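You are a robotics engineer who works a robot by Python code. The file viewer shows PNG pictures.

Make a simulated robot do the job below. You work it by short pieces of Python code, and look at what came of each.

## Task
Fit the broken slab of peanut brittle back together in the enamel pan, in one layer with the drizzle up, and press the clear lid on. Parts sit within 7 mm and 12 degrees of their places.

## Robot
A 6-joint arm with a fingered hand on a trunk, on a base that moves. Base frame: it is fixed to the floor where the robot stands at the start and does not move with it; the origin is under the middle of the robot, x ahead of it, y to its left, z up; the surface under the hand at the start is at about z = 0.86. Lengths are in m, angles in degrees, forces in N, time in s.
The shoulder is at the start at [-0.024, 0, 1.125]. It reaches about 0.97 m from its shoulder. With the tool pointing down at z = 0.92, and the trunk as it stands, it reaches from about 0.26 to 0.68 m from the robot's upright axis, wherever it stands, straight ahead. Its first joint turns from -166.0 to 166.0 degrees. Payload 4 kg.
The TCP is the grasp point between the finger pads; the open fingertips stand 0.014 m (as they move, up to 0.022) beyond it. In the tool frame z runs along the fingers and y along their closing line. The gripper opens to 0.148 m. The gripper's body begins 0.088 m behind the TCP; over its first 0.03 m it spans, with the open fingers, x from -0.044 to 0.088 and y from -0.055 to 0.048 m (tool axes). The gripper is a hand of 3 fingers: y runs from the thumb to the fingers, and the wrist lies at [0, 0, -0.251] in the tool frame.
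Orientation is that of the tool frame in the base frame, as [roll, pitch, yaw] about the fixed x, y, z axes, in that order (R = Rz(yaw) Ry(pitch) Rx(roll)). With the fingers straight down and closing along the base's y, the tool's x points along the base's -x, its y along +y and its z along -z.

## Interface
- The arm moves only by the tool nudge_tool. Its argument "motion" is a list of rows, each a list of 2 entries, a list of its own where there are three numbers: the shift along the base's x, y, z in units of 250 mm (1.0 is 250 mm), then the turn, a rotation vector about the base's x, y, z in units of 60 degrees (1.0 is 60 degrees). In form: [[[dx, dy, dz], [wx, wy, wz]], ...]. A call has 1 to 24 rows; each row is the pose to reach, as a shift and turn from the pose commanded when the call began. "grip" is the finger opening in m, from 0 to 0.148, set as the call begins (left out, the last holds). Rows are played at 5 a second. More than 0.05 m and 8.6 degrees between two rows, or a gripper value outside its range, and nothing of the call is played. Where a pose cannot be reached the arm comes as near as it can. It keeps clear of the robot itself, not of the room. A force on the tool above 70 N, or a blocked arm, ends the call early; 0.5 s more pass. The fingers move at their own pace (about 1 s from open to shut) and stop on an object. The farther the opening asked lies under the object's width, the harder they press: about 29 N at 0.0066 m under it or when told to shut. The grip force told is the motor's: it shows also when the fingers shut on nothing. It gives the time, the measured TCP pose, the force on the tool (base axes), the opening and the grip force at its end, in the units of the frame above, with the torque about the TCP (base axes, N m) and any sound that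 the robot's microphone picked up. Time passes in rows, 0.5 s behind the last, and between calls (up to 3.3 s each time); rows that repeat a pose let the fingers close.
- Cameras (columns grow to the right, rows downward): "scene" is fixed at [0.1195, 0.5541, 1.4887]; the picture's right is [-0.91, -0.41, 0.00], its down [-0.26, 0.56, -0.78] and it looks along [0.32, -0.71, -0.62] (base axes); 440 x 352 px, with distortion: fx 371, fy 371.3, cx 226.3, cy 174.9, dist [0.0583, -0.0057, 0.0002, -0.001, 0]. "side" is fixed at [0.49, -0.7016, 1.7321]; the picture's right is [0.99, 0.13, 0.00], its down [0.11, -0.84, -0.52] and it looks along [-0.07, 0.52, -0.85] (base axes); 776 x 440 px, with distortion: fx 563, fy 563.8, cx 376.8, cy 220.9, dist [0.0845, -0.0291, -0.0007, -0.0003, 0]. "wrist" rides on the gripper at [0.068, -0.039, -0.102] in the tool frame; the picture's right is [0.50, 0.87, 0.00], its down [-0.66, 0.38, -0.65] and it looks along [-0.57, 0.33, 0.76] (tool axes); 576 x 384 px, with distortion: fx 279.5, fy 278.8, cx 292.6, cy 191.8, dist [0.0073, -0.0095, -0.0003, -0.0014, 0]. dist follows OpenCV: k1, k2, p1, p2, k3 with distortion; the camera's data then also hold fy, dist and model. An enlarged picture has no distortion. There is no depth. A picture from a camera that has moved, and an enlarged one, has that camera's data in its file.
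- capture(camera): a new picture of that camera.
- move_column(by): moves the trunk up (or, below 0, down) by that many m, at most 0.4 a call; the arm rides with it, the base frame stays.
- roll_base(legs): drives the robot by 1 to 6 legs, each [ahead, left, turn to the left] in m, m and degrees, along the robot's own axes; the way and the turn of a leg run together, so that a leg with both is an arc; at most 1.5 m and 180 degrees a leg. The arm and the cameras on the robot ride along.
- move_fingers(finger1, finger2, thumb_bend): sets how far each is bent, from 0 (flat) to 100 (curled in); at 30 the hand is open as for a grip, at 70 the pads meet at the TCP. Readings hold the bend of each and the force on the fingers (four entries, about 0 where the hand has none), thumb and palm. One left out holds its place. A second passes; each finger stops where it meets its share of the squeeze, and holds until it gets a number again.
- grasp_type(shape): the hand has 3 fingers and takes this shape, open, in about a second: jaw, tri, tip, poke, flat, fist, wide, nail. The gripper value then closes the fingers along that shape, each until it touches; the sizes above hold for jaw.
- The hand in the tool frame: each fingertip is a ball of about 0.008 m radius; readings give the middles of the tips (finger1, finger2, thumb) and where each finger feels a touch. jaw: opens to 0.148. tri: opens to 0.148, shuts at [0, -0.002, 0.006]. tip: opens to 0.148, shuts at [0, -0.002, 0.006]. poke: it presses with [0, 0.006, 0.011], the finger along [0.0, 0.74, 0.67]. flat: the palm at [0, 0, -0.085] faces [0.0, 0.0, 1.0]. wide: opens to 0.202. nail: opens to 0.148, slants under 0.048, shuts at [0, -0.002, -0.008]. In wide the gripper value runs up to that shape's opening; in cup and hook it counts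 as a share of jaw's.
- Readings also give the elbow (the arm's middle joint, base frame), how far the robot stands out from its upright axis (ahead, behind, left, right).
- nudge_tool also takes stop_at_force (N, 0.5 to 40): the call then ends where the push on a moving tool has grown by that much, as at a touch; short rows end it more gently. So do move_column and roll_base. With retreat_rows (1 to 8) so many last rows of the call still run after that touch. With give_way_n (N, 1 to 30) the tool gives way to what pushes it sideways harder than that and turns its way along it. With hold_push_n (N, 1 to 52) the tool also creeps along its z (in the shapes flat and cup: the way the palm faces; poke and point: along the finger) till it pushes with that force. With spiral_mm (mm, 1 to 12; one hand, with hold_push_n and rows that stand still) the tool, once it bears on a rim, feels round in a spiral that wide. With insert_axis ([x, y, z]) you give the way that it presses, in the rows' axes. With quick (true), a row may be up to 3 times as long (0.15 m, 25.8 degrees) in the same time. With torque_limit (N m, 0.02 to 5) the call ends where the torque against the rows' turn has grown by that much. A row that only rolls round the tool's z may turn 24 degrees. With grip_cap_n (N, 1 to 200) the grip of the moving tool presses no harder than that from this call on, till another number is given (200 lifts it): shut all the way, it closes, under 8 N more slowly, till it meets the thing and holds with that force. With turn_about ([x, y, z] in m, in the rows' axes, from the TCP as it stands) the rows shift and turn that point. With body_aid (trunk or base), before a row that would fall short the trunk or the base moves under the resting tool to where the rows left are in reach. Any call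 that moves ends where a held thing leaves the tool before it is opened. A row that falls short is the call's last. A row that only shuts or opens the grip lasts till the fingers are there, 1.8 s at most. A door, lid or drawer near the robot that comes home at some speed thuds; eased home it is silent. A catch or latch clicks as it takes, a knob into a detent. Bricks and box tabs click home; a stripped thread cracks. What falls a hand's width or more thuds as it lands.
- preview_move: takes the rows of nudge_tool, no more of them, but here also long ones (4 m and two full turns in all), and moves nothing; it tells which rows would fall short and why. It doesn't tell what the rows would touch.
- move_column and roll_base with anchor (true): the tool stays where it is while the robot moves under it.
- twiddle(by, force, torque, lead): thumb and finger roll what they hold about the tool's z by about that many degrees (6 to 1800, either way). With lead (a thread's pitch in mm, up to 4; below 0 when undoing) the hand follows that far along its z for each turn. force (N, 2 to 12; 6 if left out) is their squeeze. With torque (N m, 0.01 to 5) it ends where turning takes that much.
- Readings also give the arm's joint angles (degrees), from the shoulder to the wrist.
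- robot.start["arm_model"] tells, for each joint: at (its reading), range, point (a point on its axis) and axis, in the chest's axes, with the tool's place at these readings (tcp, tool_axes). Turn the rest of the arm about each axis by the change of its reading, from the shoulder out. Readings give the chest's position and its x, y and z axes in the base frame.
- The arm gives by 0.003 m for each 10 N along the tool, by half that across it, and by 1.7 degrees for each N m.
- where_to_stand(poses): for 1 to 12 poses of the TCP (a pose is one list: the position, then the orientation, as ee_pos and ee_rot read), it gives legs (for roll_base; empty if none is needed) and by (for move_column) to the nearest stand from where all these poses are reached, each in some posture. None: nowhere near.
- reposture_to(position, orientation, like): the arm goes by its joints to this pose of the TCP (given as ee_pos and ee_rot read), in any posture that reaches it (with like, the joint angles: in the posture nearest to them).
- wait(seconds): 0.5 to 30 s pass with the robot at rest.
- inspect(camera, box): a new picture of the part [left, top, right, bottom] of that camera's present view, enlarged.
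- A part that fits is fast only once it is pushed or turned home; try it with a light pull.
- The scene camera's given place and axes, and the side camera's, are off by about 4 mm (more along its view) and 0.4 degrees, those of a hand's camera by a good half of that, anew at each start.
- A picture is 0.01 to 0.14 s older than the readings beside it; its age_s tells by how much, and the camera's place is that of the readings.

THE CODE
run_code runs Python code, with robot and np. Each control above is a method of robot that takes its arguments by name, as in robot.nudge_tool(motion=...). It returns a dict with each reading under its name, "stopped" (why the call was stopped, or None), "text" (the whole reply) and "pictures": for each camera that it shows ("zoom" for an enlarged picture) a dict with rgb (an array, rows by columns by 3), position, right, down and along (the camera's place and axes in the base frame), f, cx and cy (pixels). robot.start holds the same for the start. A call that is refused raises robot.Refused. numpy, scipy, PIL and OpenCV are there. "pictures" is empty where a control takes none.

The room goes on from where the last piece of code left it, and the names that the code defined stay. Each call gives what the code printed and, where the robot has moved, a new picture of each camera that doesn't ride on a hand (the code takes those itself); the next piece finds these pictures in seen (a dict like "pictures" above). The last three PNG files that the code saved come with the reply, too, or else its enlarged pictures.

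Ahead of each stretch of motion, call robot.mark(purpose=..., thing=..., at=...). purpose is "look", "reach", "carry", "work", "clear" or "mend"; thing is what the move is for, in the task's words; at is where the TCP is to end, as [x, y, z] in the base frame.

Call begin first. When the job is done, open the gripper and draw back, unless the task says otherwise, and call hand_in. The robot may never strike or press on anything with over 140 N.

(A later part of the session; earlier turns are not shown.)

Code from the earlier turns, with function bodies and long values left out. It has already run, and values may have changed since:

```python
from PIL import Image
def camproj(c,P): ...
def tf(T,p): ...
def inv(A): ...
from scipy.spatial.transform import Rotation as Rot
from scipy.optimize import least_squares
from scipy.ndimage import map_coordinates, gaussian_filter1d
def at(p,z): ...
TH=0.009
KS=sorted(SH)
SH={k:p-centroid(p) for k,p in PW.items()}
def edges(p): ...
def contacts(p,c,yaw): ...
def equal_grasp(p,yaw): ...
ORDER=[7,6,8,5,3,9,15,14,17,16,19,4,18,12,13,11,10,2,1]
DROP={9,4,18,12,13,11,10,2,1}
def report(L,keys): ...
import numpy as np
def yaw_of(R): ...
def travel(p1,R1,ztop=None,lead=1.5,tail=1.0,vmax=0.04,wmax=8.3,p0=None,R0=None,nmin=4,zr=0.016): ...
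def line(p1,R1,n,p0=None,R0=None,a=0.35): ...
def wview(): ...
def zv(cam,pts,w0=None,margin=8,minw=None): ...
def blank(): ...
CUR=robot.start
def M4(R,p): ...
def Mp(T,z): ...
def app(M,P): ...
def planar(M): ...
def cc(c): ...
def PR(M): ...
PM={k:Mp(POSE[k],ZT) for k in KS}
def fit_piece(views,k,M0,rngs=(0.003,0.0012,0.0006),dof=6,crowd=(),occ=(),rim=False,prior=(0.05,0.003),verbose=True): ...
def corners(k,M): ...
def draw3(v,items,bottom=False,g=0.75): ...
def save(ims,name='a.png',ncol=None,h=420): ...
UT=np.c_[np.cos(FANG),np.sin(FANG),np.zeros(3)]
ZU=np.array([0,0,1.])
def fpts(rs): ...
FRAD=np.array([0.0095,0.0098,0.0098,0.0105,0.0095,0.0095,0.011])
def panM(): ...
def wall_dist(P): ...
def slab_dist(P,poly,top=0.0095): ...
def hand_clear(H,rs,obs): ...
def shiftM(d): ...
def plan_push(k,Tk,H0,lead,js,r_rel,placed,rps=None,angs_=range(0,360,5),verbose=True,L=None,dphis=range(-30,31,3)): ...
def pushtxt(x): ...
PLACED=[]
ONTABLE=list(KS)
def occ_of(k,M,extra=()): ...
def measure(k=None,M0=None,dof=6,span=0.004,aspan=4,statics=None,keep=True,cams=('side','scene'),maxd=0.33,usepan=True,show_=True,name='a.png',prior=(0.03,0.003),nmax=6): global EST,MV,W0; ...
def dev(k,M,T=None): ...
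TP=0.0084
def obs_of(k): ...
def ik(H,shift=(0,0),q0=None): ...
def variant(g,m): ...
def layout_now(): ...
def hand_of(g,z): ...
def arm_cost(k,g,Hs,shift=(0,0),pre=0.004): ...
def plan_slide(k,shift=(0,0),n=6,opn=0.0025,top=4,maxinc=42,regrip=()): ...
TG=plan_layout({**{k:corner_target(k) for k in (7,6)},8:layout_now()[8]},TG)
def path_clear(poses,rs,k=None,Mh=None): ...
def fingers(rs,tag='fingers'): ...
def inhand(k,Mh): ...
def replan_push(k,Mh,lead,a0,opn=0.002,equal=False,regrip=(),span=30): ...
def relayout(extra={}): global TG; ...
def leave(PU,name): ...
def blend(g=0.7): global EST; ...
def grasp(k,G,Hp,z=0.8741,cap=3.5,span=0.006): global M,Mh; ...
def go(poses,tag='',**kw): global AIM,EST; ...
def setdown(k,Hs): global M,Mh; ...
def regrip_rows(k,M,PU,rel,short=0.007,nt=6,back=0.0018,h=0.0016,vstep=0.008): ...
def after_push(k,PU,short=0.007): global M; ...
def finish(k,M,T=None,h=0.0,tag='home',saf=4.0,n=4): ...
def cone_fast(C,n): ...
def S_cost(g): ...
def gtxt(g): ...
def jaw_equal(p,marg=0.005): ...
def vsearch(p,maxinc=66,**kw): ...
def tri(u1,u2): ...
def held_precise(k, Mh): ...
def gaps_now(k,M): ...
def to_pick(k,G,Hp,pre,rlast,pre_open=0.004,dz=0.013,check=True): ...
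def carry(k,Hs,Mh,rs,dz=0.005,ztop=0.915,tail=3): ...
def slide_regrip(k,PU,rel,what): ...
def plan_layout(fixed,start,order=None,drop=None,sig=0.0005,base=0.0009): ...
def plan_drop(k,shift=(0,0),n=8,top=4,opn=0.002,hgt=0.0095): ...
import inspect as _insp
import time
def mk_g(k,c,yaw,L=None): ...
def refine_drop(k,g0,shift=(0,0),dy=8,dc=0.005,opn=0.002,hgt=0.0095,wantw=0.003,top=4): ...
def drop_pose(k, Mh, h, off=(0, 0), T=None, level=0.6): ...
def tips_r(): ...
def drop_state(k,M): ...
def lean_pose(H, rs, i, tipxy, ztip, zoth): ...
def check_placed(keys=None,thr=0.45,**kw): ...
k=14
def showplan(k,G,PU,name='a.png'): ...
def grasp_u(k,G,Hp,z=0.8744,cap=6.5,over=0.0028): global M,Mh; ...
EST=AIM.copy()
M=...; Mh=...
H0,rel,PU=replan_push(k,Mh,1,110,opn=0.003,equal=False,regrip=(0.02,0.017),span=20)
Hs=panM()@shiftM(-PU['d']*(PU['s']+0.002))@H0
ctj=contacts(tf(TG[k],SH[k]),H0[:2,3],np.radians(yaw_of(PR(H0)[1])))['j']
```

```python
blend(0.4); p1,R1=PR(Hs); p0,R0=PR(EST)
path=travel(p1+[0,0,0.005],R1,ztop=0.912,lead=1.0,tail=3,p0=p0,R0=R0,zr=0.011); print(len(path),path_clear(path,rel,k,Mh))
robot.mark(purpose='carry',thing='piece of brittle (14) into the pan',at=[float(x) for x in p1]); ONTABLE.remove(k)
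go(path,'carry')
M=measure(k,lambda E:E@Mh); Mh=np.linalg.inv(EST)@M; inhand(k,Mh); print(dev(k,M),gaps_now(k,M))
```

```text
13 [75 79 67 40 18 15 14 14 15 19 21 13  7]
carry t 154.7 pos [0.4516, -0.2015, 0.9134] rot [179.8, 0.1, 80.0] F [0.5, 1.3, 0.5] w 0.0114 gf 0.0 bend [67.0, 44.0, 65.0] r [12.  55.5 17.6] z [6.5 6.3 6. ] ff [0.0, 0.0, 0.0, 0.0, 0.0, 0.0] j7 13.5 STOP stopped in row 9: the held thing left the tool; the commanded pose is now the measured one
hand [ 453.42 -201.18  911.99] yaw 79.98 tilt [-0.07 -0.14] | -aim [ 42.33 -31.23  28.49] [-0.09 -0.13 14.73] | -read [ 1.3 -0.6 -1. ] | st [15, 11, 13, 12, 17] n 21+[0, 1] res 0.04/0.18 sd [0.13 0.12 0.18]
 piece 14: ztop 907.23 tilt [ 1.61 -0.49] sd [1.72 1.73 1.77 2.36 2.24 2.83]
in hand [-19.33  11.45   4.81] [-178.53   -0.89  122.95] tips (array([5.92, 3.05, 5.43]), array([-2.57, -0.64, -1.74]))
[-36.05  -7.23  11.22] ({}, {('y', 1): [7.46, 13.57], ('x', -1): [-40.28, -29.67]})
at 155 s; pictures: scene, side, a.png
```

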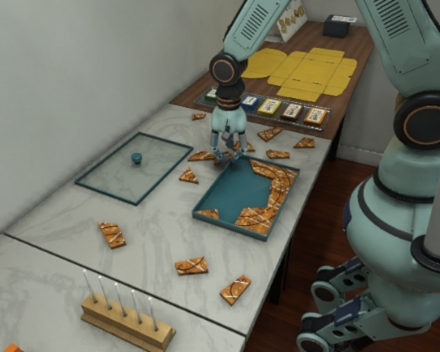

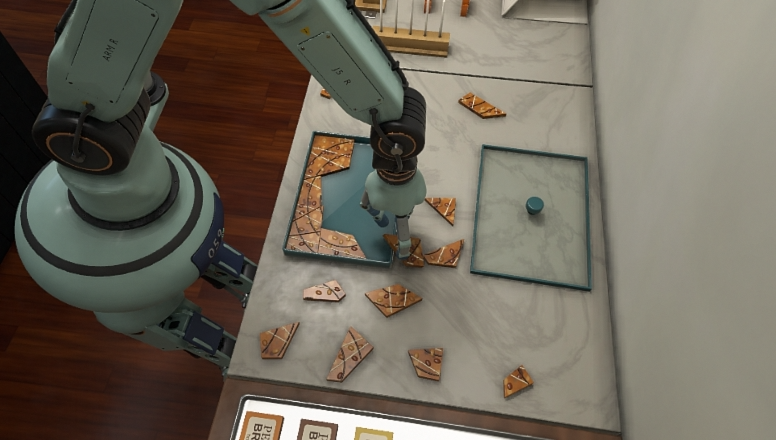

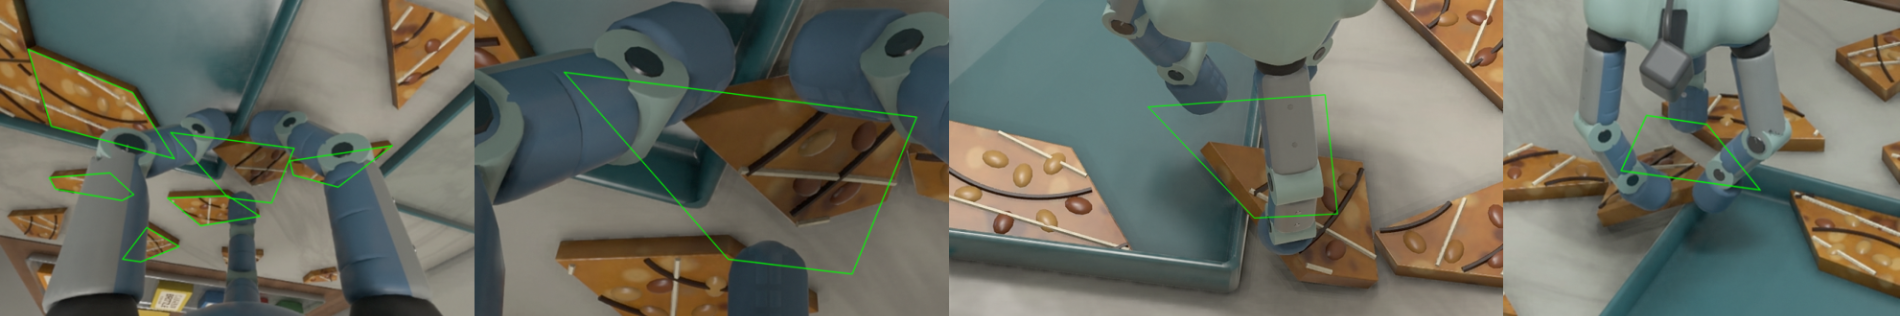

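```python
print(CUR['text'][:400])
P=np.array([[0.42,-0.28,0.86],[0.58,-0.28,0.86],[0.42,-0.17,0.88],[0.58,-0.17,0.88]])
ims=[zv(c,P)['rgb'] for c in ('side','scene')]; w=wview(); ims.append(w['rgb'])
Image.fromarray(ims[0]).save('a.png'); Image.fromarray(ims[1]).resize((880,704),Image.LANCZOS).save('b.png'); Image.fromarray(ims[2]).resize((1152,768),Image.LANCZOS).save('c.png')
```

```text
time: 154.7
ee_pos: [0.4516, -0.2015, 0.9134]
ee_rot: [179.8, 0.1, 80.0]
force: [0.5, 1.3, 0.5]
moment: [0.06, 0.02, 0.03]
width: 0.0114
grasp_force: 0.0
shape: fingers
bend: [67.0, 44.0, 65.0]
finger forces: [0.0, 0.0, 0.0, 0.0, 0.0, 0.0]
fingertips: [[0.0101, 0.0064, 0.0065], [-0.0482, 0.0276, 0.0063], [0.0, -0.0176, 0.006]]
joint angles: [-2.6, 20.4, 0.0, 120.6, -1.0, 31.2, 13.5]
elbow: [0.2376
at 155 s; pictures: a.png, b.png, c.png
```

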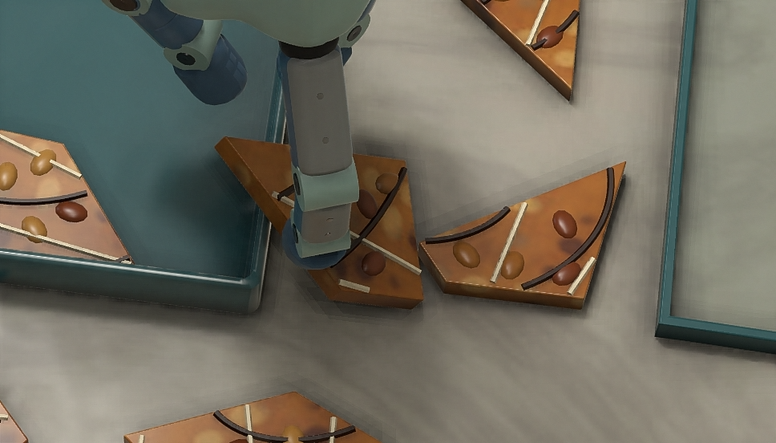

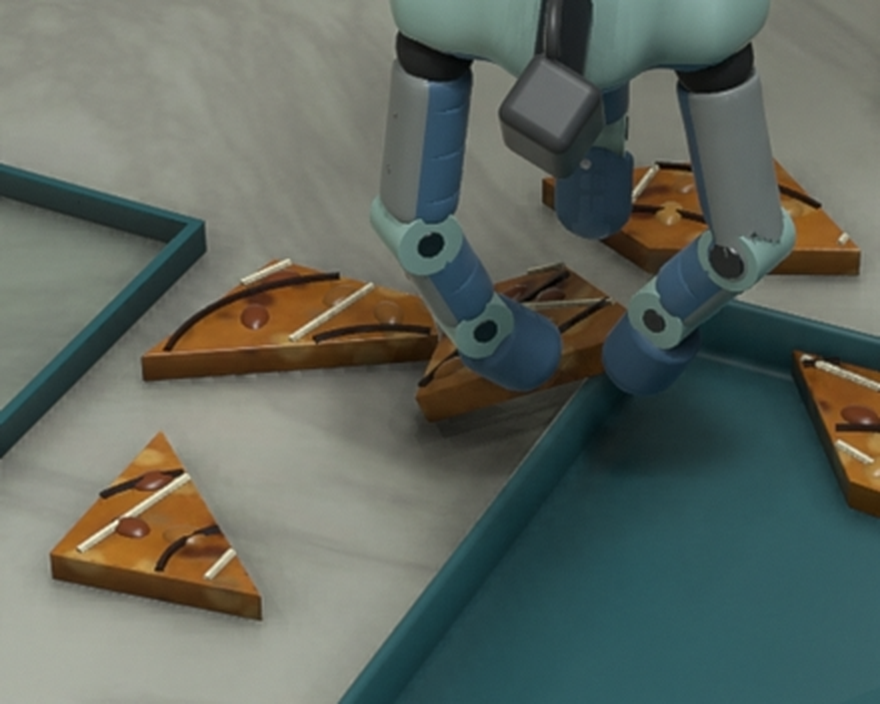

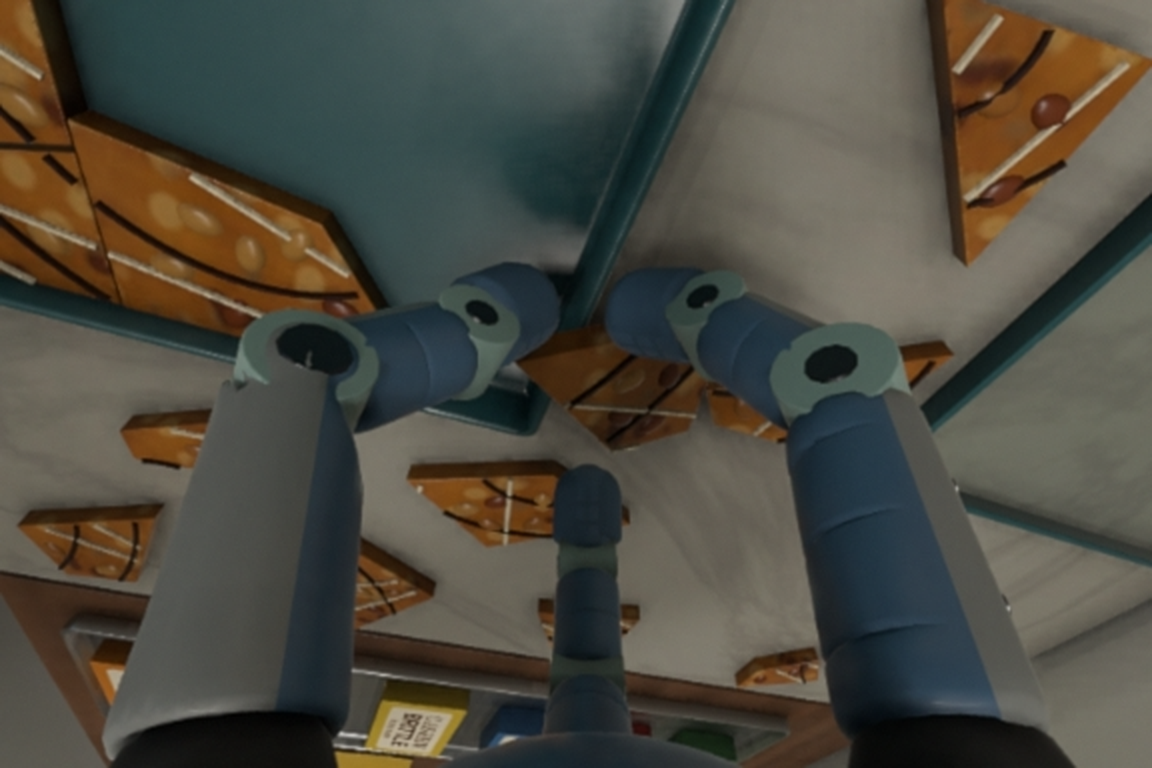

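```python
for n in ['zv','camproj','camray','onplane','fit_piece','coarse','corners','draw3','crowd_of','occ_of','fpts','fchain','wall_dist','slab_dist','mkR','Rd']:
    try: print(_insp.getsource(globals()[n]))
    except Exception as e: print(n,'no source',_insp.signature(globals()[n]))
print(np.round(SH[14]*1000,1),np.round(edges(SH[14])[2]*1000,1),FRAD,UT)
```

```text
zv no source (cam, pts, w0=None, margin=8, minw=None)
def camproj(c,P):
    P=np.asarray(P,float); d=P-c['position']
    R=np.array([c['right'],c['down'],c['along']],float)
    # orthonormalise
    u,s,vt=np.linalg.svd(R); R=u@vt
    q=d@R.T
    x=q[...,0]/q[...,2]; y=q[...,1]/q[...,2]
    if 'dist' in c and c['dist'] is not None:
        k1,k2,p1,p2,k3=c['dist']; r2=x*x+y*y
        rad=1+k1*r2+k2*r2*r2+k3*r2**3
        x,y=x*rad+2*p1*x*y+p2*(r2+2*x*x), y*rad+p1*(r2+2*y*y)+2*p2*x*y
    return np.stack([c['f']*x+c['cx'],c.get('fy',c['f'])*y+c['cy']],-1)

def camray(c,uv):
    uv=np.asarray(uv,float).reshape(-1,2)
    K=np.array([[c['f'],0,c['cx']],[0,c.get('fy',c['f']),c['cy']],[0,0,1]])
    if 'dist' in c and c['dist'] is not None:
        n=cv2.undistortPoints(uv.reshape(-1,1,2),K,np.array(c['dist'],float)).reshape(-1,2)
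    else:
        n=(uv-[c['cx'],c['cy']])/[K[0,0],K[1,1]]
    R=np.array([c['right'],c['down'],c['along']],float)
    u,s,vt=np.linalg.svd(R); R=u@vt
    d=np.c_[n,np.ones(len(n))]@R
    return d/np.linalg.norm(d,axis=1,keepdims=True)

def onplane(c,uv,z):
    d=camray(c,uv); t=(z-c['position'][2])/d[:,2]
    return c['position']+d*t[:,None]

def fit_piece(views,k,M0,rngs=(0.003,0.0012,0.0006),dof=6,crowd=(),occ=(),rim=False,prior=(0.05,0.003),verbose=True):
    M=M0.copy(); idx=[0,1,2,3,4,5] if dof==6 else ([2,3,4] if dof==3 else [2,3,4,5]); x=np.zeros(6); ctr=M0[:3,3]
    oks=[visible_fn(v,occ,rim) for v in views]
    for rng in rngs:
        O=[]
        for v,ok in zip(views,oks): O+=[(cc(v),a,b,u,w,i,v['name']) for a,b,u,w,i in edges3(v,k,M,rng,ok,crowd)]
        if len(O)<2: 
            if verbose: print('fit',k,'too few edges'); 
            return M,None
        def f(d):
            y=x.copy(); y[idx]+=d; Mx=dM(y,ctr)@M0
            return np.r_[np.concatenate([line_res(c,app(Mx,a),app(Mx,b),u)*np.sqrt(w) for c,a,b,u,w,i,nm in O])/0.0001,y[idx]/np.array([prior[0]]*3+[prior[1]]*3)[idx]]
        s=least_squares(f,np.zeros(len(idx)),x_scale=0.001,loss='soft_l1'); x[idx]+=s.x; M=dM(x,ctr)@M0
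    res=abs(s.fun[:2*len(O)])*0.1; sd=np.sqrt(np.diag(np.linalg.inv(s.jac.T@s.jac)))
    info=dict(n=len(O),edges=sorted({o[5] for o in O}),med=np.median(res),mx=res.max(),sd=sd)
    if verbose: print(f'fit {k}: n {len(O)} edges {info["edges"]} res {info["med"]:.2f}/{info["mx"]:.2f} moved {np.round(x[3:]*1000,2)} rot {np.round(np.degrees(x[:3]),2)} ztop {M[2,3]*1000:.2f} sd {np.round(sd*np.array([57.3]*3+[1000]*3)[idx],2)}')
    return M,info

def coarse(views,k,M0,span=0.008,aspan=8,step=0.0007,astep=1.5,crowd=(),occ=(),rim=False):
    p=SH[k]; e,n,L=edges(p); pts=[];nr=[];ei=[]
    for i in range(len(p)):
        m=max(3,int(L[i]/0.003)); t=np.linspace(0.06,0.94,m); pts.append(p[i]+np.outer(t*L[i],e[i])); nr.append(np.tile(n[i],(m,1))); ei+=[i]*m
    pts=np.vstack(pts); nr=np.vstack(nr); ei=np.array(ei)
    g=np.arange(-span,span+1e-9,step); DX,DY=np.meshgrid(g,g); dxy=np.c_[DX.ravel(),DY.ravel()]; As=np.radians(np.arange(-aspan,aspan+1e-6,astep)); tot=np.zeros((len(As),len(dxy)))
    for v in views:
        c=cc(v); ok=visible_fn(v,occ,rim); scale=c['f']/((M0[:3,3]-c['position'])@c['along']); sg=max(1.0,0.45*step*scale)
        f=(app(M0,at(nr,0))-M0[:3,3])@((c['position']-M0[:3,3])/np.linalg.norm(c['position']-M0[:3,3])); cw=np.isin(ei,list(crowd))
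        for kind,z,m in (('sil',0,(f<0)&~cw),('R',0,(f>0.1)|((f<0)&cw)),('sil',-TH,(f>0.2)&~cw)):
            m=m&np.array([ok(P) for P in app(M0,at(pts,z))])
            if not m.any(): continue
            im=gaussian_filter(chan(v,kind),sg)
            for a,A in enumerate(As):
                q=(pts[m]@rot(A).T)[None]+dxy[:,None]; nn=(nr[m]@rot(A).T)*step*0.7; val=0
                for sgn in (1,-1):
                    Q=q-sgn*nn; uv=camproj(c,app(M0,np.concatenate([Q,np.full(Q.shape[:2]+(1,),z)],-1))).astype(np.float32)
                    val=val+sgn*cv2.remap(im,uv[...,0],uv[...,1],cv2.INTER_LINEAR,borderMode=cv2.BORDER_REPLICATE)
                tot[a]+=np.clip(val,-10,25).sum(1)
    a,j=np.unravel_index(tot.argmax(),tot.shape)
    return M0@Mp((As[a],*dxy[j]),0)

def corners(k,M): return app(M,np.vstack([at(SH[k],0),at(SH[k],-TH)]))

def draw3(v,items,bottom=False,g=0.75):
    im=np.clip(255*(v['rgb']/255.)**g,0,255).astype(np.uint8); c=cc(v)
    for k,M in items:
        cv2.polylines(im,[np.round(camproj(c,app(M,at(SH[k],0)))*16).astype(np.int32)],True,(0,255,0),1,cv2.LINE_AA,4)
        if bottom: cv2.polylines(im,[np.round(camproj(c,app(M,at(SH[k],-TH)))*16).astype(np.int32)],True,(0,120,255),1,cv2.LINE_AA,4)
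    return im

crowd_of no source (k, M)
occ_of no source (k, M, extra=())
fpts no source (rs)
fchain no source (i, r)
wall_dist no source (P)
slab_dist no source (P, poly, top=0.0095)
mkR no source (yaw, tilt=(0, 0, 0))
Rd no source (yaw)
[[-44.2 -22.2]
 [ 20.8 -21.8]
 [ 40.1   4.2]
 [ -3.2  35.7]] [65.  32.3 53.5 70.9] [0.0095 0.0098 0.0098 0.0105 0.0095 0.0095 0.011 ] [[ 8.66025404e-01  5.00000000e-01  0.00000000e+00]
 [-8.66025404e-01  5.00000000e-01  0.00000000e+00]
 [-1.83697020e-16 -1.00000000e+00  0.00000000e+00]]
at 155 s; pictures: none, as the robot has not moved
```

```python
vs=[zv(c,P) for c in ('side','scene')]; cs=[cc(v) for v in vs]
V=at(SH[14],0); Vb=at(SH[14],-TH)
ob=[(0,V[0],(224,136)),(0,V[3],(405,161)),(0,V[2],(422,298)),(0,Vb[0],(215,148)),(0,Vb[2],(414,308)),(1,V[3],(416/2,394/2)),(1,Vb[3],(428/2,420/2)),(1,V[1],(567/2,263/2))]
def f(x):
    Mx=M4(Rot.from_rotvec(x[:3]),x[3:]); return np.concatenate([camproj(cs[c],app(Mx,p[None])[0])-u for c,p,u in ob])
R0=Rot.from_euler('y',27,degrees=True)*Rot.from_euler('z',-55,degrees=True)
s=least_squares(f,np.r_[R0.as_rotvec(),0.475,-0.22,0.882]); print(np.round(s.fun,1)); M=M4(Rot.from_rotvec(s.x[:3]),s.x[3:])
vs=[zv(c,corners(14,M)) for c in ('side','scene')]
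M,inf=fit_piece(vs,14,M,rngs=(0.0015,0.0008,0.0005),occ=occ_of(14,M))
print(np.round(corners(14,M)*1000,1), 'normal',np.round(M[:3,2],3),np.degrees(np.arccos(M[2,2])))
save([draw3(v,[(14,M)],bottom=True) for v in vs])
M11=measure(11,PM[11],dof=3,span=0.004,aspan=5,show_=False); print('11 moved',np.round((M11-PM[11])[:3,3]*1000,2),np.degrees(planar(M11)[0]-planar(PM[11])[0]))
check_placed(name=None)
```

```text
[-0.7  0.   0.2 -1.   2.1  1.4 -2.1 -1.1 -1.6  1.2 -1.1  0.6 -0.6  0.
 -1.9 -0.8]
fit 14: n 11 edges [0, 1, 2, 3] res 0.03/0.19 moved [ 0.01  0.11 -0.15] rot [ 0.4   0.43 -0.08] ztop 881.05 sd [0.19 0.16 0.13 0.07 0.06 0.07]
[[ 439.4 -217.2  900.9]
 [ 484.4 -259.9  881.7]
 [ 512.9 -253.3  868. ]
 [ 501.6 -201.1  870.9]
 [ 435.9 -217.5  893.5]
 [ 480.9 -260.2  874.3]
 [ 509.4 -253.6  860.6]
 [ 498.1 -201.4  863.5]] normal [0.425 0.042 0.904] 25.291119770541712
hand [ 453.38 -201.08  911.92] yaw 80.01 tilt [-0.11 -0.12] | -aim [ 42.29 -31.13  28.42] [-0.12 -0.11 14.76] | -read [ 1.  -0.3 -0.9] | st [15, 13, 12, 17] n 19+[1, 9] res 0.03/0.25 sd [0.12 0.12 0.17]
 piece 11: ztop 869.13 tilt [0. 0.] sd [0.16 0.11 0.06]
11 moved [1.17 0.3  0.  ] -0.4511667196370649
pan: n 28 sides [0, 1, 2, 3] res 0.043 moved [-0.01 -0.   -0.  ] []
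8 dev [0.2  0.26 0.03] change [0.23 0.26 0.  ] n 6 [0, 1, 2, 3] res 0.08/0.22 
7 dev [ 0.   -0.02 -0.01] change [-0.08 -0.02 -0.04] n 6 [0, 1, 2, 3] res 0.10/0.17 
6 dev [ 0.02  0.32 -0.03] change [-0.06  0.37 -0.06] n 3 [0, 1, 3] res 0.01/0.06 
5 dev [ 0.02 -0.03 -0.02] change [-0.04 -0.03 -0.05] n 7 [0, 1, 2, 3] res 0.08/0.24 
3 dev [ 0.05 -0.15 -0.02] change [ 0.03 -0.16 -0.05] n 6 [0, 1, 2, 3] res 0.06/0.21 
9 dev [-0.01  0.01  0.04] change [0.   0.01 0.01] n 7 [0, 1, 2, 3] res 0.06/0.26 
15 dev [-0.13  0.02 -0.04] change [-0.11  0.05 -0.07] n 9 [0, 1, 2, 3] res 0.08/0.24
at 155 s; pictures: a.png
```

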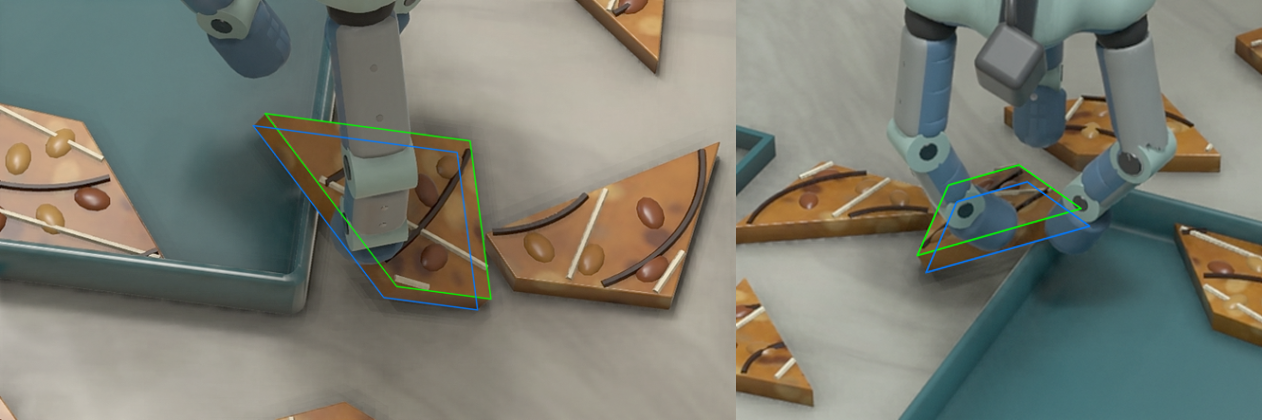

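```python
PM[11]=M11; ML=M.copy(); k=14; L=layout_now(); p=tf(L[k],SH[k]); iP=np.linalg.inv(panM())
def world_clear(H,rs,skip=()):
    Pw=app(H,fpts(np.broadcast_to(rs,3))); Pq=app(iP,Pw)
    tb=(Pw[:,:,2]-np.where(np.arange(Pw.shape[1])==0,0.008,FRAD)-0.8607).min(1); wl=(wall_dist(Pq)-FRAD).min(1)
    ot=min((slab_dist(Pw-[0,0,0.8607],tf(planar(PM[o]),SH[o]),0.0115)-FRAD).min() for o in ONTABLE if o not in skip)
    return tb,wl,ot
cand=[]
for y in range(0,120,3):
    g=equal_grasp(p,np.radians(y))
    if g is None or g['marg'].min()<0.007: continue
    g=mk_g(k,g['c'],y); g['cone']=cone_fast(g['C'][None],g['n'][None])[0]
    if g['cone']<30: print(gtxt(g)); cand.append(g)
```

```text
yaw 57 r [34. 34. 34.] edges [0 3 2] inc [10.  4. 33.] marg [20. 18.  9.] cone 22 bary [0.44 0.4  0.16]
yaw 60 r [34. 34. 34.] edges [0 3 2] inc [ 7.  1. 30.] marg [19. 21. 11.] cone 18 bary [0.43 0.4  0.17]
yaw 63 r [33. 33. 33.] edges [0 3 2] inc [ 4.  2. 27.] marg [18. 23. 13.] cone 14 bary [0.41 0.4  0.19]
yaw 66 r [33. 33. 33.] edges [0 3 2] inc [ 1.  5. 24.] marg [17. 25. 15.] cone 10 bary [0.4 0.4 0.2]
yaw 69 r [33. 33. 33.] edges [0 3 2] inc [ 2.  8. 21.] marg [16. 27. 17.] cone 6 bary [0.38 0.4  0.22]
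yaw 72 r [33. 33. 33.] edges [0 3 2] inc [ 5. 11. 18.] marg [15. 30. 19.] cone 2 bary [0.37 0.4  0.23]
yaw 75 r [33. 33. 33.] edges [0 3 2] inc [ 8. 14. 15.] marg [14. 32. 21.] cone 3 bary [0.36 0.39 0.25]
yaw 78 r [33. 33. 33.] edges [0 3 2] inc [11. 17. 12.] marg [12. 34. 23.] cone 7 bary [0.35 0.38 0.27]
yaw 81 r [33. 33. 33.] edges [0 3 2] inc [14. 20.  9.] marg [11. 35. 25.] cone 11 bary [0.35 0.37 0.28]
yaw 84 r [33. 33. 33.] edges [0 3 2] inc [17. 23.  6.] marg [10. 32. 27.] cone 15 bary [0.34 0.36 0.3 ]
yaw 87 r [34. 34. 34.] edges [0 3 2] inc [20. 26.  3.] marg [ 9. 30. 24.] cone 19 bary [0.34 0.35 0.31]
yaw 90 r [34. 34. 34.] edges [0 3 2] inc [23. 29.  0.] marg [ 8. 28. 22.] cone 22 bary [0.34 0.33 0.33]
at 155 s; pictures: none, as the robot has not moved
```

```python
def lean_grip(g,m,tilt_less,zlow):
    gv=variant(g,m); Hrel=np.linalg.inv(Mp(L[k],TP))@hand_of(gv,0.0144); H=ML@Hrel; low=int(np.where(gv['j']==2)[0][0])
    ax=np.cross(ML[:3,2],[0,0,1]); ax/=np.linalg.norm(ax); tips=UT*gv['r'][:,None]+ZU*0.006; c=app(H,tips).mean(0)
    H2=H.copy(); H2[:3,:3]=Rot.from_rotvec(ax*np.radians(tilt_less)).as_matrix()@H[:3,:3]; H2[:3,3]+=c-app(H2,tips).mean(0)
    op=UT*(gv['r'][:,None]+0.003)+ZU*0.006; H2[:3,3]+=ML[:3,2]*(0.8607+0.008+zlow-app(H2,op)[low,2])/ML[2,2]
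    return gv,H2,app(np.linalg.inv(ML)@H2,tips)[:,2]
for g in cand[2:8]:
    for m in range(3):
        for tl in (3,):
            gv,H2,hz=lean_grip(g,m,tl,0.001); tb,wl,ot=world_clear(H2,gv['r']+0.003)
            q=ik(H2,(0,0)); 
            # set-down
            best=None
            for ang in (110,115,120,124):
                for s in np.arange(0.03,0.075,0.002):
                    d=np.array([np.cos(np.radians(ang)),np.sin(np.radians(ang))]); Hq=shiftM(-d*s)@hand_of(gv,0.0144); a,b=hand_clear(Hq,gv['r']+0.002,obs_of(k))
                    if a.min()>0.003 and b.min()>0.003:
                        if best is None or s<best[1]: best=(ang,round(s,3))
                        break
            print(g['yaw'],m,gv['j'],'yaw',round(yaw_of(PR(H2)[1])),'tips over piece top',np.round(hz*1000,1),'table',np.round(tb*1000,1),'rim',np.round(wl*1000,1),'other',round(ot*1000,1),'set',best,round(yaw_of(PR(panM()@hand_of(gv,0.0144))[1])), 'ik',np.round(q[0] if isinstance(q,tuple) else q))
print(yaw_of(PR(EST)[1]),CUR['joint angles'])
```

```text
63 0 [0 3 2] yaw -104 tips over piece top [3.1 4.1 6. ] table [26.1 17.6  1.7] rim [ 5.8 13.8 57.6] other -9.5 set (115, np.float64(0.06)) -117 ik [   0.   39.   92.   -2.   64. -164.]
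63 1 [2 0 3] yaw 16 tips over piece top [6.  3.1 4.1] table [ 1.7 26.1 17.6] rim [57.6  5.8 13.8] other -9.5 set (120, np.float64(0.064)) 3 ik [ 0. 39. 92. -2. 64. 76.]
63 2 [3 2 0] yaw 136 tips over piece top [4.1 6.  3.1] table [17.6  1.7 26.1] rim [13.8 57.6  5.8] other -9.5 set (120, np.float64(0.062)) 123 ik [  0.  39.  92.  -2.  64. -44.]
66 0 [0 3 2] yaw -101 tips over piece top [3.  3.9 5.9] table [25.6 18.5  1.7] rim [ 6.  11.8 57.1] other -9.5 set (115, np.float64(0.062)) -114 ik [   0.   39.   92.   -2.   64. -167.]
66 1 [2 0 3] yaw 19 tips over piece top [5.9 3.  3.9] table [ 1.7 25.6 18.5] rim [57.1  6.  11.8] other -9.5 set (120, np.float64(0.066)) 6 ik [ 0. 39. 92. -2. 64. 73.]
66 2 [3 2 0] yaw 139 tips over piece top [3.9 5.9 3. ] table [18.5  1.7 25.6] rim [11.8 57.1  6. ] other -9.5 set (120, np.float64(0.064)) 126 ik [  0.  39.  92.  -2.  64. -47.]
69 0 [0 3 2] yaw -98 tips over piece top [3.  3.7 5.8] table [25.2 19.3  1.7] rim [ 6.3  9.9 56.7] other -9.5 set (115, np.float64(0.064)) -111 ik [   0.   39.   92.   -2.   63. -170.]
69 1 [2 0 3] yaw 22 tips over piece top [5.8 3.  3.7] table [ 1.7 25.2 19.3] rim [56.7  6.3  9.9] other -9.5 set (120, np.float64(0.068)) 9 ik [ 0. 39. 92. -2. 63. 70.]
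69 2 [3 2 0] yaw 142 tips over piece top [3.7 5.8 3. ] table [19.3  1.7 25.2] rim [ 9.9 56.7  6.3] other -9.5 set (120, np.float64(0.064)) 129 ik [  0.  39.  92.  -2.  63. -50.]
72 0 [0 3 2] yaw -95 tips over piece top [2.9 3.5 5.7] table [24.7 20.1  1.6] rim [ 6.7  8.1 56.2] other -9.5 set (115, np.float64(0.064)) -108 ik [   0.   39.   92.   -2.   63. -173.]
72 1 [2 0 3] yaw 25 tips over piece top [5.7 2.9 3.5] table [ 1.6 24.7 20.1] rim [56.2  6.7  8.1] other -9.5 set (120, np.float64(0.068)) 12 ik [ 0. 39. 92. -2. 63. 67.]
72 2 [3 2 0] yaw 145 tips over piece top [3.5 5.7 2.9] table [20.1  1.6 24.7] rim [ 8.1 56.2  6.7] other -9.5 set (120, np.float64(0.066)) 132 ik [  0.  39.  92.  -2.  63. -53.]
75 0 [0 3 2] yaw -92 tips over piece top [2.8 3.2 5.6] table [24.3 20.9  1.6] rim [ 7.1  6.4 55.7] other -9.5 set (115, np.float64(0.066)) -105 ik [   0.   39.   92.   -2.   63. -176.]
75 1 [2 0 3] yaw 28 tips over piece top [5.6 2.8 3.2] table [ 1.6 24.3 20.9] rim [55.7  7.1  6.4] other -9.5 set (120, np.float64(0.07)) 15 ik [ 0. 39. 92. -2. 63. 64.]
75 2 [3 2 0] yaw 148 tips over piece top [3.2 5.6 2.8] table [20.9  1.6 24.3] rim [ 6.4 55.7  7.1] other -9.5 set (120, np.float64(0.066)) 135 ik [  0.  39.  92.  -2.  63. -56.]
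78 0 [0 3 2] yaw -89 tips over piece top [2.8 3.  5.5] table [23.8 21.8  1.6] rim [ 7.6  4.9 55.2] other -9.5 set (115, np.float64(0.068)) -102 ik [  0.  39.  92.  -2.  63. 181.]
78 1 [2 0 3] yaw 31 tips over piece top [5.5 2.8 3. ] table [ 1.6 23.8 21.8] rim [55.2  7.6  4.9] other -9.5 set (120, np.float64(0.072)) 18 ik [ 0. 39. 92. -2. 63. 61.]
78 2 [3 2 0] yaw 151 tips over piece top [3.  5.5 2.8] table [21.8  1.6 23.8] rim [ 4.9 55.2  7.6] other -9.5 set (120, np.float64(0.068)) 138 ik [  0.  39.  92.  -2.  63. -59.]
80.01436314328511 [-2.6, 20.4, 0.0, 120.6, -1.0, 31.2, 13.5]
at 155 s; pictures: none, as the robot has not moved
```

```python
PM[14]=ML.copy(); ONTABLE.append(14); print(ORDER,DROP)
ORDER[:]=[8,7,6,5,3,9,15,11,14,17,16,19,4,18,12,13,10,2,1]; DROP.discard(11); relayout(); report(TG,ORDER[10:])
t=time.time(); out=plan_slide(11,(0,0),n=8,top=6,regrip=(0.02,)); print(time.time()-t)
def clear14(H,rs):
    Pq=app(np.linalg.inv(ML)@H,fpts(np.broadcast_to(rs,3)))+[0,0,TH]; return np.round((slab_dist(Pq,SH[14],TH+0.003)-FRAD).min(1)*1000,1)
for c,g,pu,info in out[:6]: print(clear14(info['Hp'],g['r']+0.003))
blank()
```

```text
[7, 6, 8, 5, 3, 9, 15, 14, 17, 16, 19, 4, 18, 12, 13, 11, 10, 2, 1] {1, 2, 4, 9, 10, 11, 12, 13, 18}
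11 dev [1.2 1.5] 0.4 {1: 1.7, 2: 1.8, 9: 0.6, 13: 2.6, 15: 0.7, 17: 1.9, 3: 4.0, 14: 1.6}
14 dev [0.7 0.6] 0.7 {15: 1.6, 17: 0.4, 0: 0.4, 11: 1.6}
17 dev [-0.1  1.5] 0.5 {2: 1.5, 11: 1.9, 14: 0.4, 16: 1.0, 0: 0.6}
16 dev [-0.3  1.4] 0.2 {2: 1.8, 4: 1.4, 17: 1.0, 0: 0.3, 1: 2.4}
19 dev [-0.2 -1.3] 0.3 {4: 2.5, 6: 0.9, 12: 1.9, 0: 0.7, 18: 2.4}
4 dev [0.5 1.6] 0.5 {1: 1.6, 10: 1.8, 12: 1.6, 19: 2.5, 16: 1.4, 0: 1.4, 2: 3.4}
18 dev [0.1 0.6] 0.1 {5: 1.9, 6: 1.6, 7: 1.7, 12: 1.3, 0: 1.5, 19: 2.4}
12 dev [-0.5  0.4] 0.2 {4: 1.6, 5: 2.4, 10: 1.4, 19: 1.9, 18: 1.3, 6: 2.2, 13: 1.9}
13 dev [ 0.1 -1.3] -0.1 {1: 3.1, 3: 1.2, 5: 1.4, 9: 1.8, 10: 1.5, 11: 2.6, 12: 1.9}
10 dev [-0.1  0.5] -0.1 {1: 1.5, 4: 1.8, 12: 1.4, 13: 1.5}
2 dev [0.2 1.6] 0.3 {1: 1.4, 11: 1.8, 17: 1.5, 16: 1.8, 4: 3.4}
1 dev [0.8 1.6] 0.0 {11: 1.7, 2: 1.4, 4: 1.6, 10: 1.5, 13: 3.1, 16: 2.4}
330 lead 2 yaw 303 r [24. 30. 38.] edges [3 3 1] inc [56. 64. 28.] marg [11. 23. 11.] cone 16 bary [0.23 0.36 0.41] 
      cost 20 rp [26.3 32.2 40.6] dphi 0 tilt 10 dir 35 s 26 cone 2 w 0.45 wall 31.2 obs 2.4 mid 2.4 mg 9 pc 17.9 
      {'turn': array([127.,  85.]), 'j7': [-118, -18, -11], 'j4': [103, 135, 133], 'j6': [36, 18, 30], 'tc': np.float64(-8.5)}
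334 lead 1 yaw 183 r [30. 38. 24.] edges [3 1 3] inc [64. 28. 56.] marg [23. 11. 11.] cone 16 bary [0.36 0.41 0.23] 
      cost 21 rp [32.2 40.6 26.3] dphi 0 tilt 10 dir 35 s 28 cone 2 w 0.45 wall 29.6 obs 2.4 mid 2.4 mg 9 pc 19.2 
      {'turn': array([ 7., 85.]), 'j7': [2, 102, 109], 'j4': [103, 135, 133], 'j6': [36, 19, 30], 'tc': np.float64(-8.5)}
371 lead 2 yaw 345 r [40. 15. 40.] edges [0 3 2] inc [ 2. 22.  9.] marg [ 6. 38. 14.] cone 10 bary [0.18 0.41 0.4 ] 
      cost 67 rp [20. 20. 20.] dphi 0 tilt 20 dir 85 s 28 cone 3 w 0.14 wall 34.0 obs 0.5 mid 2.6 mg 6 pc 5.7 
      {'turn': array([169.,  85.]), 'j7': [-160, -56, -17], 'j4': [103, 138, 130], 'j6': [36, 17, 38], 'tc': np.float64(-9.1)}
372 lead 1 yaw 225 r [15. 40. 40.] edges [3 2 0] inc [22.  9.  2.] marg [38. 14.  6.] cone 10 bary [0.41 0.4  0.18] 
      cost 67 rp [20. 20. 20.] dphi 0 tilt 20 dir 85 s 26 cone 3 w 0.14 wall 38.8 obs 0.5 mid 2.5 mg 6 pc 5.3 
      {'turn': array([49., 85.]), 'j7': [-40, 63, 103], 'j4': [103, 138, 130], 'j6': [36, 17, 38], 'tc': np.float64(-9.1)}
374 lead 2 yaw 312 r [46. 33. 32.] edges [3 3 2] inc [65. 55. 42.] marg [7. 5. 6.] cone 24 bary [0.4 0.2 0.4] 
      cost 35 rp [20. 20. 20.] dphi 0 tilt 20 dir 40 s 30 cone 3 w 0.34 wall 37.5 obs 10.5 mid 14.9 mg 22 pc 22.4 
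      {'turn': array([136.,  85.]), 'j7': [-126, -31, -11], 'j4': [99, 134, 124], 'j6': [38, 19, 43], 'tc': np.float64(-9.1)}
376 lead 2 yaw 339 r [51. 18. 31.] edges [0 3 2] inc [ 4. 28. 15.] marg [ 9. 29. 19.] cone 16 bary [0.32 0.25 0.43] 
      cost 66 rp [20. 20. 20.] dphi 6 tilt 20 dir 90 s 26 cone 8 w 0.25 wall 35.3 obs 1.4 mid 2.8 mg 5 pc 3.1 
      {'turn': array([163.,  85.]), 'j7': [-153, -53, -16], 'j4': [100, 138, 130], 'j6': [37, 17, 39], 'tc': np.float64(-9.1)}
18.004584074020386
[-7.3 45.1 34.5]
[45.1 34.5 -5.8]
[-9.5 23.9 60.1]
[23.9 60.1 -9.5]
[-9.3 62.1 55.3]
[-9.5 37.7 61.9]
at 155 s; pictures: z.png
```

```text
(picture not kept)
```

```python
res=0.00018; W=int(0.19/res); Hh=int(0.27/res); X,Y=np.meshgrid(-0.095+(np.arange(W)+0.5)*res,0.135-(np.arange(Hh)+0.5)*res)
mos=np.full((Hh,W,3),255,np.uint8); L=layout_now(); MOSL=dict(L)
for o in KS:
    v=zv('side',corners(o,PM[o])); c=cc(v); q=tf(inv(L[o]),np.c_[X.ravel(),Y.ravel()])
    e,n,Ln=edges(SH[o]); m=(((q[:,None]-SH[o][None])*n[None]).sum(2)<0).all(1)
    uv=camproj(c,app(PM[o],at(q[m],0.0012))).astype(np.float32); im=np.clip(255*(v['rgb']/255.)**0.8,0,255).astype(np.uint8)
    mos.reshape(-1,3)[m]=np.stack([map_coordinates(im[...,ch].astype(float),[uv[:,1],uv[:,0]],order=1) for ch in range(3)],1) if 'map_coordinates' in globals() else im[np.clip(uv[:,1].round().astype(int),0,im.shape[0]-1),np.clip(uv[:,0].round().astype(int),0,im.shape[1]-1)]
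Image.fromarray(mos).save('a.png'); print(mos.shape)
```

```text
(1500, 1055, 3)
at 155 s; pictures: a.png
```

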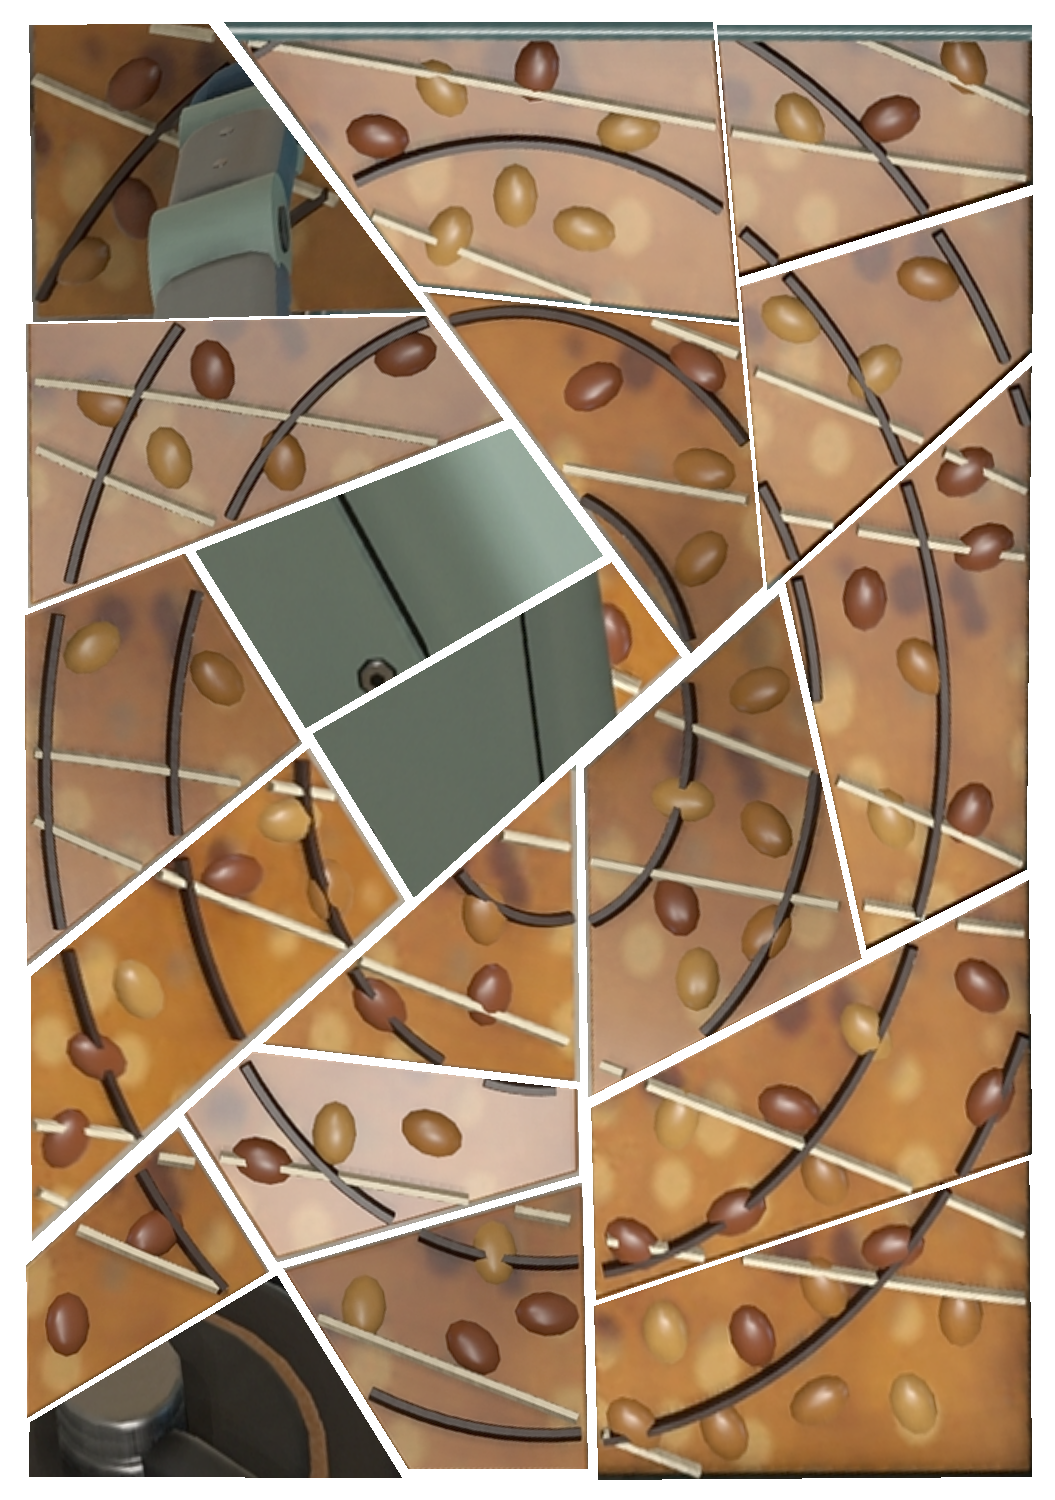

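```python
_pp={15:[(537,68),(441,87),(378,135),(628,131),(515,195),(583,228),(451,234)],8:[(963,62),(890,119),(799,117)],9:[(927,278),(790,318),(875,372)],
3:[(965,470),(987,546),(864,598),(917,665),(969,809),(891,818)],5:[(981,985),(862,1027),(988,1096),(788,1107),(675,1125),(824,1176),(737,1211),(631,1240)],
7:[(891,1247),(824,1288),(960,1317),(752,1333),(664,1331),(819,1398),(913,1402),(632,1420),(724,1432)],11:[(594,385),(697,365),(704,468),(702,557)],
13:[(759,690),(683,800),(766,828),(677,907),(766,932),(697,979)],17:[(213,368),(405,353),(105,403),(169,457),(283,462)],14:[(134,83),(135,207),(82,262),(205,240)],
16:[(91,646),(217,677)],4:[(285,818),(232,874),(328,885),(139,987),(95,1055),(66,1137)],10:[(483,914),(490,993),(378,1002)],12:[(262,1160),(334,1132),(432,1131)],
19:[(153,1233),(67,1323)],18:[(494,1251),(363,1304),(546,1312),(473,1345)],1:[(612,635)]}
def px2lay(P): P=np.array(P,float); return np.c_[-0.095+P[:,0]*0.00018,0.135-P[:,1]*0.00018]
PEA={o:tf(inv(MOSL[o]),px2lay(v)) for o,v in _pp.items()}
def pea_h(xy,keys=None,L=None):
    L=L or layout_now(); Q=np.vstack([tf(L[o],PEA[o]) for o in (keys or PLACED) if o in PEA]); d=np.linalg.norm(np.atleast_2d(xy)[:,None]-Q[None],axis=-1).min(1)
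    return np.maximum(0,0.0036-np.maximum(0,d-0.002)**2/(2*0.013))
def list_equal(k,keys=None,cmax=26,extra=None,ystep=3):
    L=layout_now(); p=tf(L[k],SH[k]); o=[]
    for y in range(0,120,ystep):
        g=equal_grasp(p,np.radians(y))
        if g is None or g['marg'].min()<0.005: continue
        g=mk_g(k,g['c'],y,L); g['cone']=cone_fast(g['C'][None],g['n'][None])[0]
        if g['cone']>cmax: continue
        ph=np.maximum(pea_h(g['B'],keys,L),pea_h(g['B']+g['D']*0.002,keys,L)); g['ph']=ph; print(gtxt(g),'peanut',np.round(ph*1000,1)); o.append(g)
    return o
k=11; gs=list_equal(11,cmax=40)
```

```text
yaw 0 r [28. 28. 28.] edges [1 3 2] inc [35.  7.  6.] marg [13. 38. 14.] cone 19 bary [0.22 0.48 0.3 ] peanut [0. 0. 0.]
yaw 3 r [28. 28. 28.] edges [1 3 2] inc [32.  4.  9.] marg [15. 38. 16.] cone 14 bary [0.24 0.47 0.29] peanut [0. 0. 0.]
yaw 6 r [28. 28. 28.] edges [1 3 2] inc [29.  1. 12.] marg [17. 37. 18.] cone 10 bary [0.26 0.46 0.29] peanut [0. 0. 0.]
yaw 9 r [28. 28. 28.] edges [1 3 2] inc [26.  2. 15.] marg [19. 36. 21.] cone 6 bary [0.27 0.45 0.27] peanut [0.  0.  1.2]
yaw 12 r [28. 28. 28.] edges [1 3 2] inc [23.  5. 18.] marg [21. 36. 23.] cone 2 bary [0.29 0.45 0.26] peanut [0.  0.  2.2]
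yaw 15 r [28. 28. 28.] edges [1 3 2] inc [20.  8. 21.] marg [23. 35. 25.] cone 4 bary [0.31 0.45 0.25] peanut [0.  0.  2.8]
yaw 18 r [28. 28. 28.] edges [1 3 2] inc [17. 11. 24.] marg [22. 34. 27.] cone 8 bary [0.32 0.45 0.23] peanut [0.  0.  3.2]
yaw 21 r [28. 28. 28.] edges [1 3 2] inc [14. 14. 27.] marg [20. 34. 29.] cone 12 bary [0.33 0.45 0.21] peanut [0.  0.  3.3]
yaw 24 r [28. 28. 28.] edges [1 3 2] inc [11. 17. 30.] marg [18. 33. 27.] cone 16 bary [0.34 0.46 0.2 ] peanut [0.  0.  3.2]
yaw 27 r [28. 28. 28.] edges [1 3 2] inc [ 8. 20. 33.] marg [16. 32. 24.] cone 20 bary [0.35 0.47 0.18] peanut [0.  0.  2.9]
yaw 30 r [29. 29. 29.] edges [1 3 2] inc [ 5. 23. 36.] marg [14. 32. 22.] cone 24 bary [0.35 0.48 0.16] peanut [0.  0.  2.2]
yaw 33 r [29. 29. 29.] edges [1 3 2] inc [ 2. 26. 39.] marg [12. 31. 20.] cone 30 bary [0.36 0.49 0.15] peanut [0.  0.  1.2]
yaw 114 r [29. 29. 29.] edges [2 1 3] inc [ 0. 41. 13.] marg [10.  9. 40.] cone 28 bary [0.31 0.19 0.5 ] peanut [0. 0. 0.]
yaw 117 r [29. 29. 29.] edges [2 1 3] inc [ 3. 38. 10.] marg [12. 11. 39.] cone 24 bary [0.31 0.21 0.49] peanut [0. 0. 0.]
at 155 s; pictures: none, as the robot has not moved
```

```python
def eval_drop(k,gs,opn=0.003,extra=None):
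    o=[]
    for g in gs:
        for m in range(3):
            gv=variant(g,m); H0=hand_of(gv,0.0142+0.0098); c1,info=arm_cost(k,gv,[panM()@H0],(0,0),pre=opn)
            info['wall']=round(hand_clear(H0,gv['r']+0.002,[])[0].min()*1000,1)
            o.append((c1,gv,None,info))
            print(len(o)-1,f'{c1:.0f}',gv['yaw'],gv['j'],f"cone {gv['cone']:.0f}",{a:(np.round(b).tolist() if a=='turn' else b if a!='tc' else round(float(b)*1000,1)) for a,b in info.items() if a in('turn','j7','tc','wall')},extra(info['Hp'],gv['r']+opn) if extra else '')
    return o
ONTABLE.remove(14); o11=eval_drop(11,gs[1:7],extra=clear14); ONTABLE.append(14)
```

```text
0 577 3 [1 3 2] cone 14 {'turn': [187.0, 85.0], 'j7': [-179, -83], 'tc': -0.3, 'wall': np.float64(21.4)} [ 9.1 20.3 61.7]
1 227 123 [2 1 3] cone 14 {'turn': [53.0, 85.0], 'j7': [61, 157], 'tc': -3.0, 'wall': np.float64(21.4)} [61.7  9.1 21.1]
2 227 243 [3 2 1] cone 14 {'turn': [67.0, 85.0], 'j7': [-59, 37], 'tc': -3.0, 'wall': np.float64(22.2)} [20.3 61.7  9.4]
3 865 6 [1 3 2] cone 10 {'turn': [170.0, 275.0], 'j7': [178, -87], 'tc': -0.6, 'wall': np.float64(21.1)} [11.3 19.  62.6]
4 228 126 [2 1 3] cone 10 {'turn': [50.0, 85.0], 'j7': [58, 153], 'tc': -3.3, 'wall': np.float64(21.1)} [62.6 11.3 20.2]
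5 229 246 [3 2 1] cone 10 {'turn': [70.0, 85.0], 'j7': [-62, 33], 'tc': -3.3, 'wall': np.float64(22.0)} [19.  62.6 11.6]
6 856 9 [1 3 2] cone 6 {'turn': [167.0, 275.0], 'j7': [175, -90], 'tc': -0.9, 'wall': np.float64(21.0)} [13.4 17.7 63.5]
7 229 129 [2 1 3] cone 6 {'turn': [47.0, 85.0], 'j7': [55, 150], 'tc': -3.5, 'wall': np.float64(21.0)} [63.5 13.4 19.2]
8 230 249 [3 2 1] cone 6 {'turn': [73.0, 85.0], 'j7': [-65, 30], 'tc': -3.5, 'wall': np.float64(21.9)} [17.7 63.5 13.7]
9 1047 12 [1 3 2] cone 2 {'turn': [164.0, 275.0], 'j7': [172, -93], 'tc': -1.2, 'wall': np.float64(20.8)} [15.6 16.5 64.4]
10 229 132 [2 1 3] cone 2 {'turn': [44.0, 85.0], 'j7': [52, 147], 'tc': -3.8, 'wall': np.float64(20.8)} [64.4 15.6 18.3]
11 231 252 [3 2 1] cone 2 {'turn': [76.0, 85.0], 'j7': [-68, 27], 'tc': -3.8, 'wall': np.float64(21.9)} [16.5 64.4 15.8]
12 539 15 [1 3 2] cone 4 {'turn': [161.0, 275.0], 'j7': [169, -96], 'tc': -1.4, 'wall': np.float64(20.7)} [17.9 15.3 65.2]
13 230 135 [2 1 3] cone 4 {'turn': [41.0, 85.0], 'j7': [49, 144], 'tc': -3.9, 'wall': np.float64(20.7)} [65.2 17.9 17.4]
14 232 255 [3 2 1] cone 4 {'turn': [79.0, 85.0], 'j7': [-71, 24], 'tc': -3.9, 'wall': np.float64(21.9)} [15.3 65.2 17.9]
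15 531 18 [1 3 2] cone 8 {'turn': [158.0, 275.0], 'j7': [166, -99], 'tc': -1.6, 'wall': np.float64(20.7)} [20.1 14.1 66. ]
16 230 138 [2 1 3] cone 8 {'turn': [38.0, 85.0], 'j7': [46, 141], 'tc': -4.1, 'wall': np.float64(20.7)} [66.  20.1 16.5]
17 232 258 [3 2 1] cone 8 {'turn': [82.0, 85.0], 'j7': [-74, 21], 'tc': -4.1, 'wall': np.float64(21.9)} [14.1 66.  20.1]
at 155 s; pictures: none, as the robot has not moved
```

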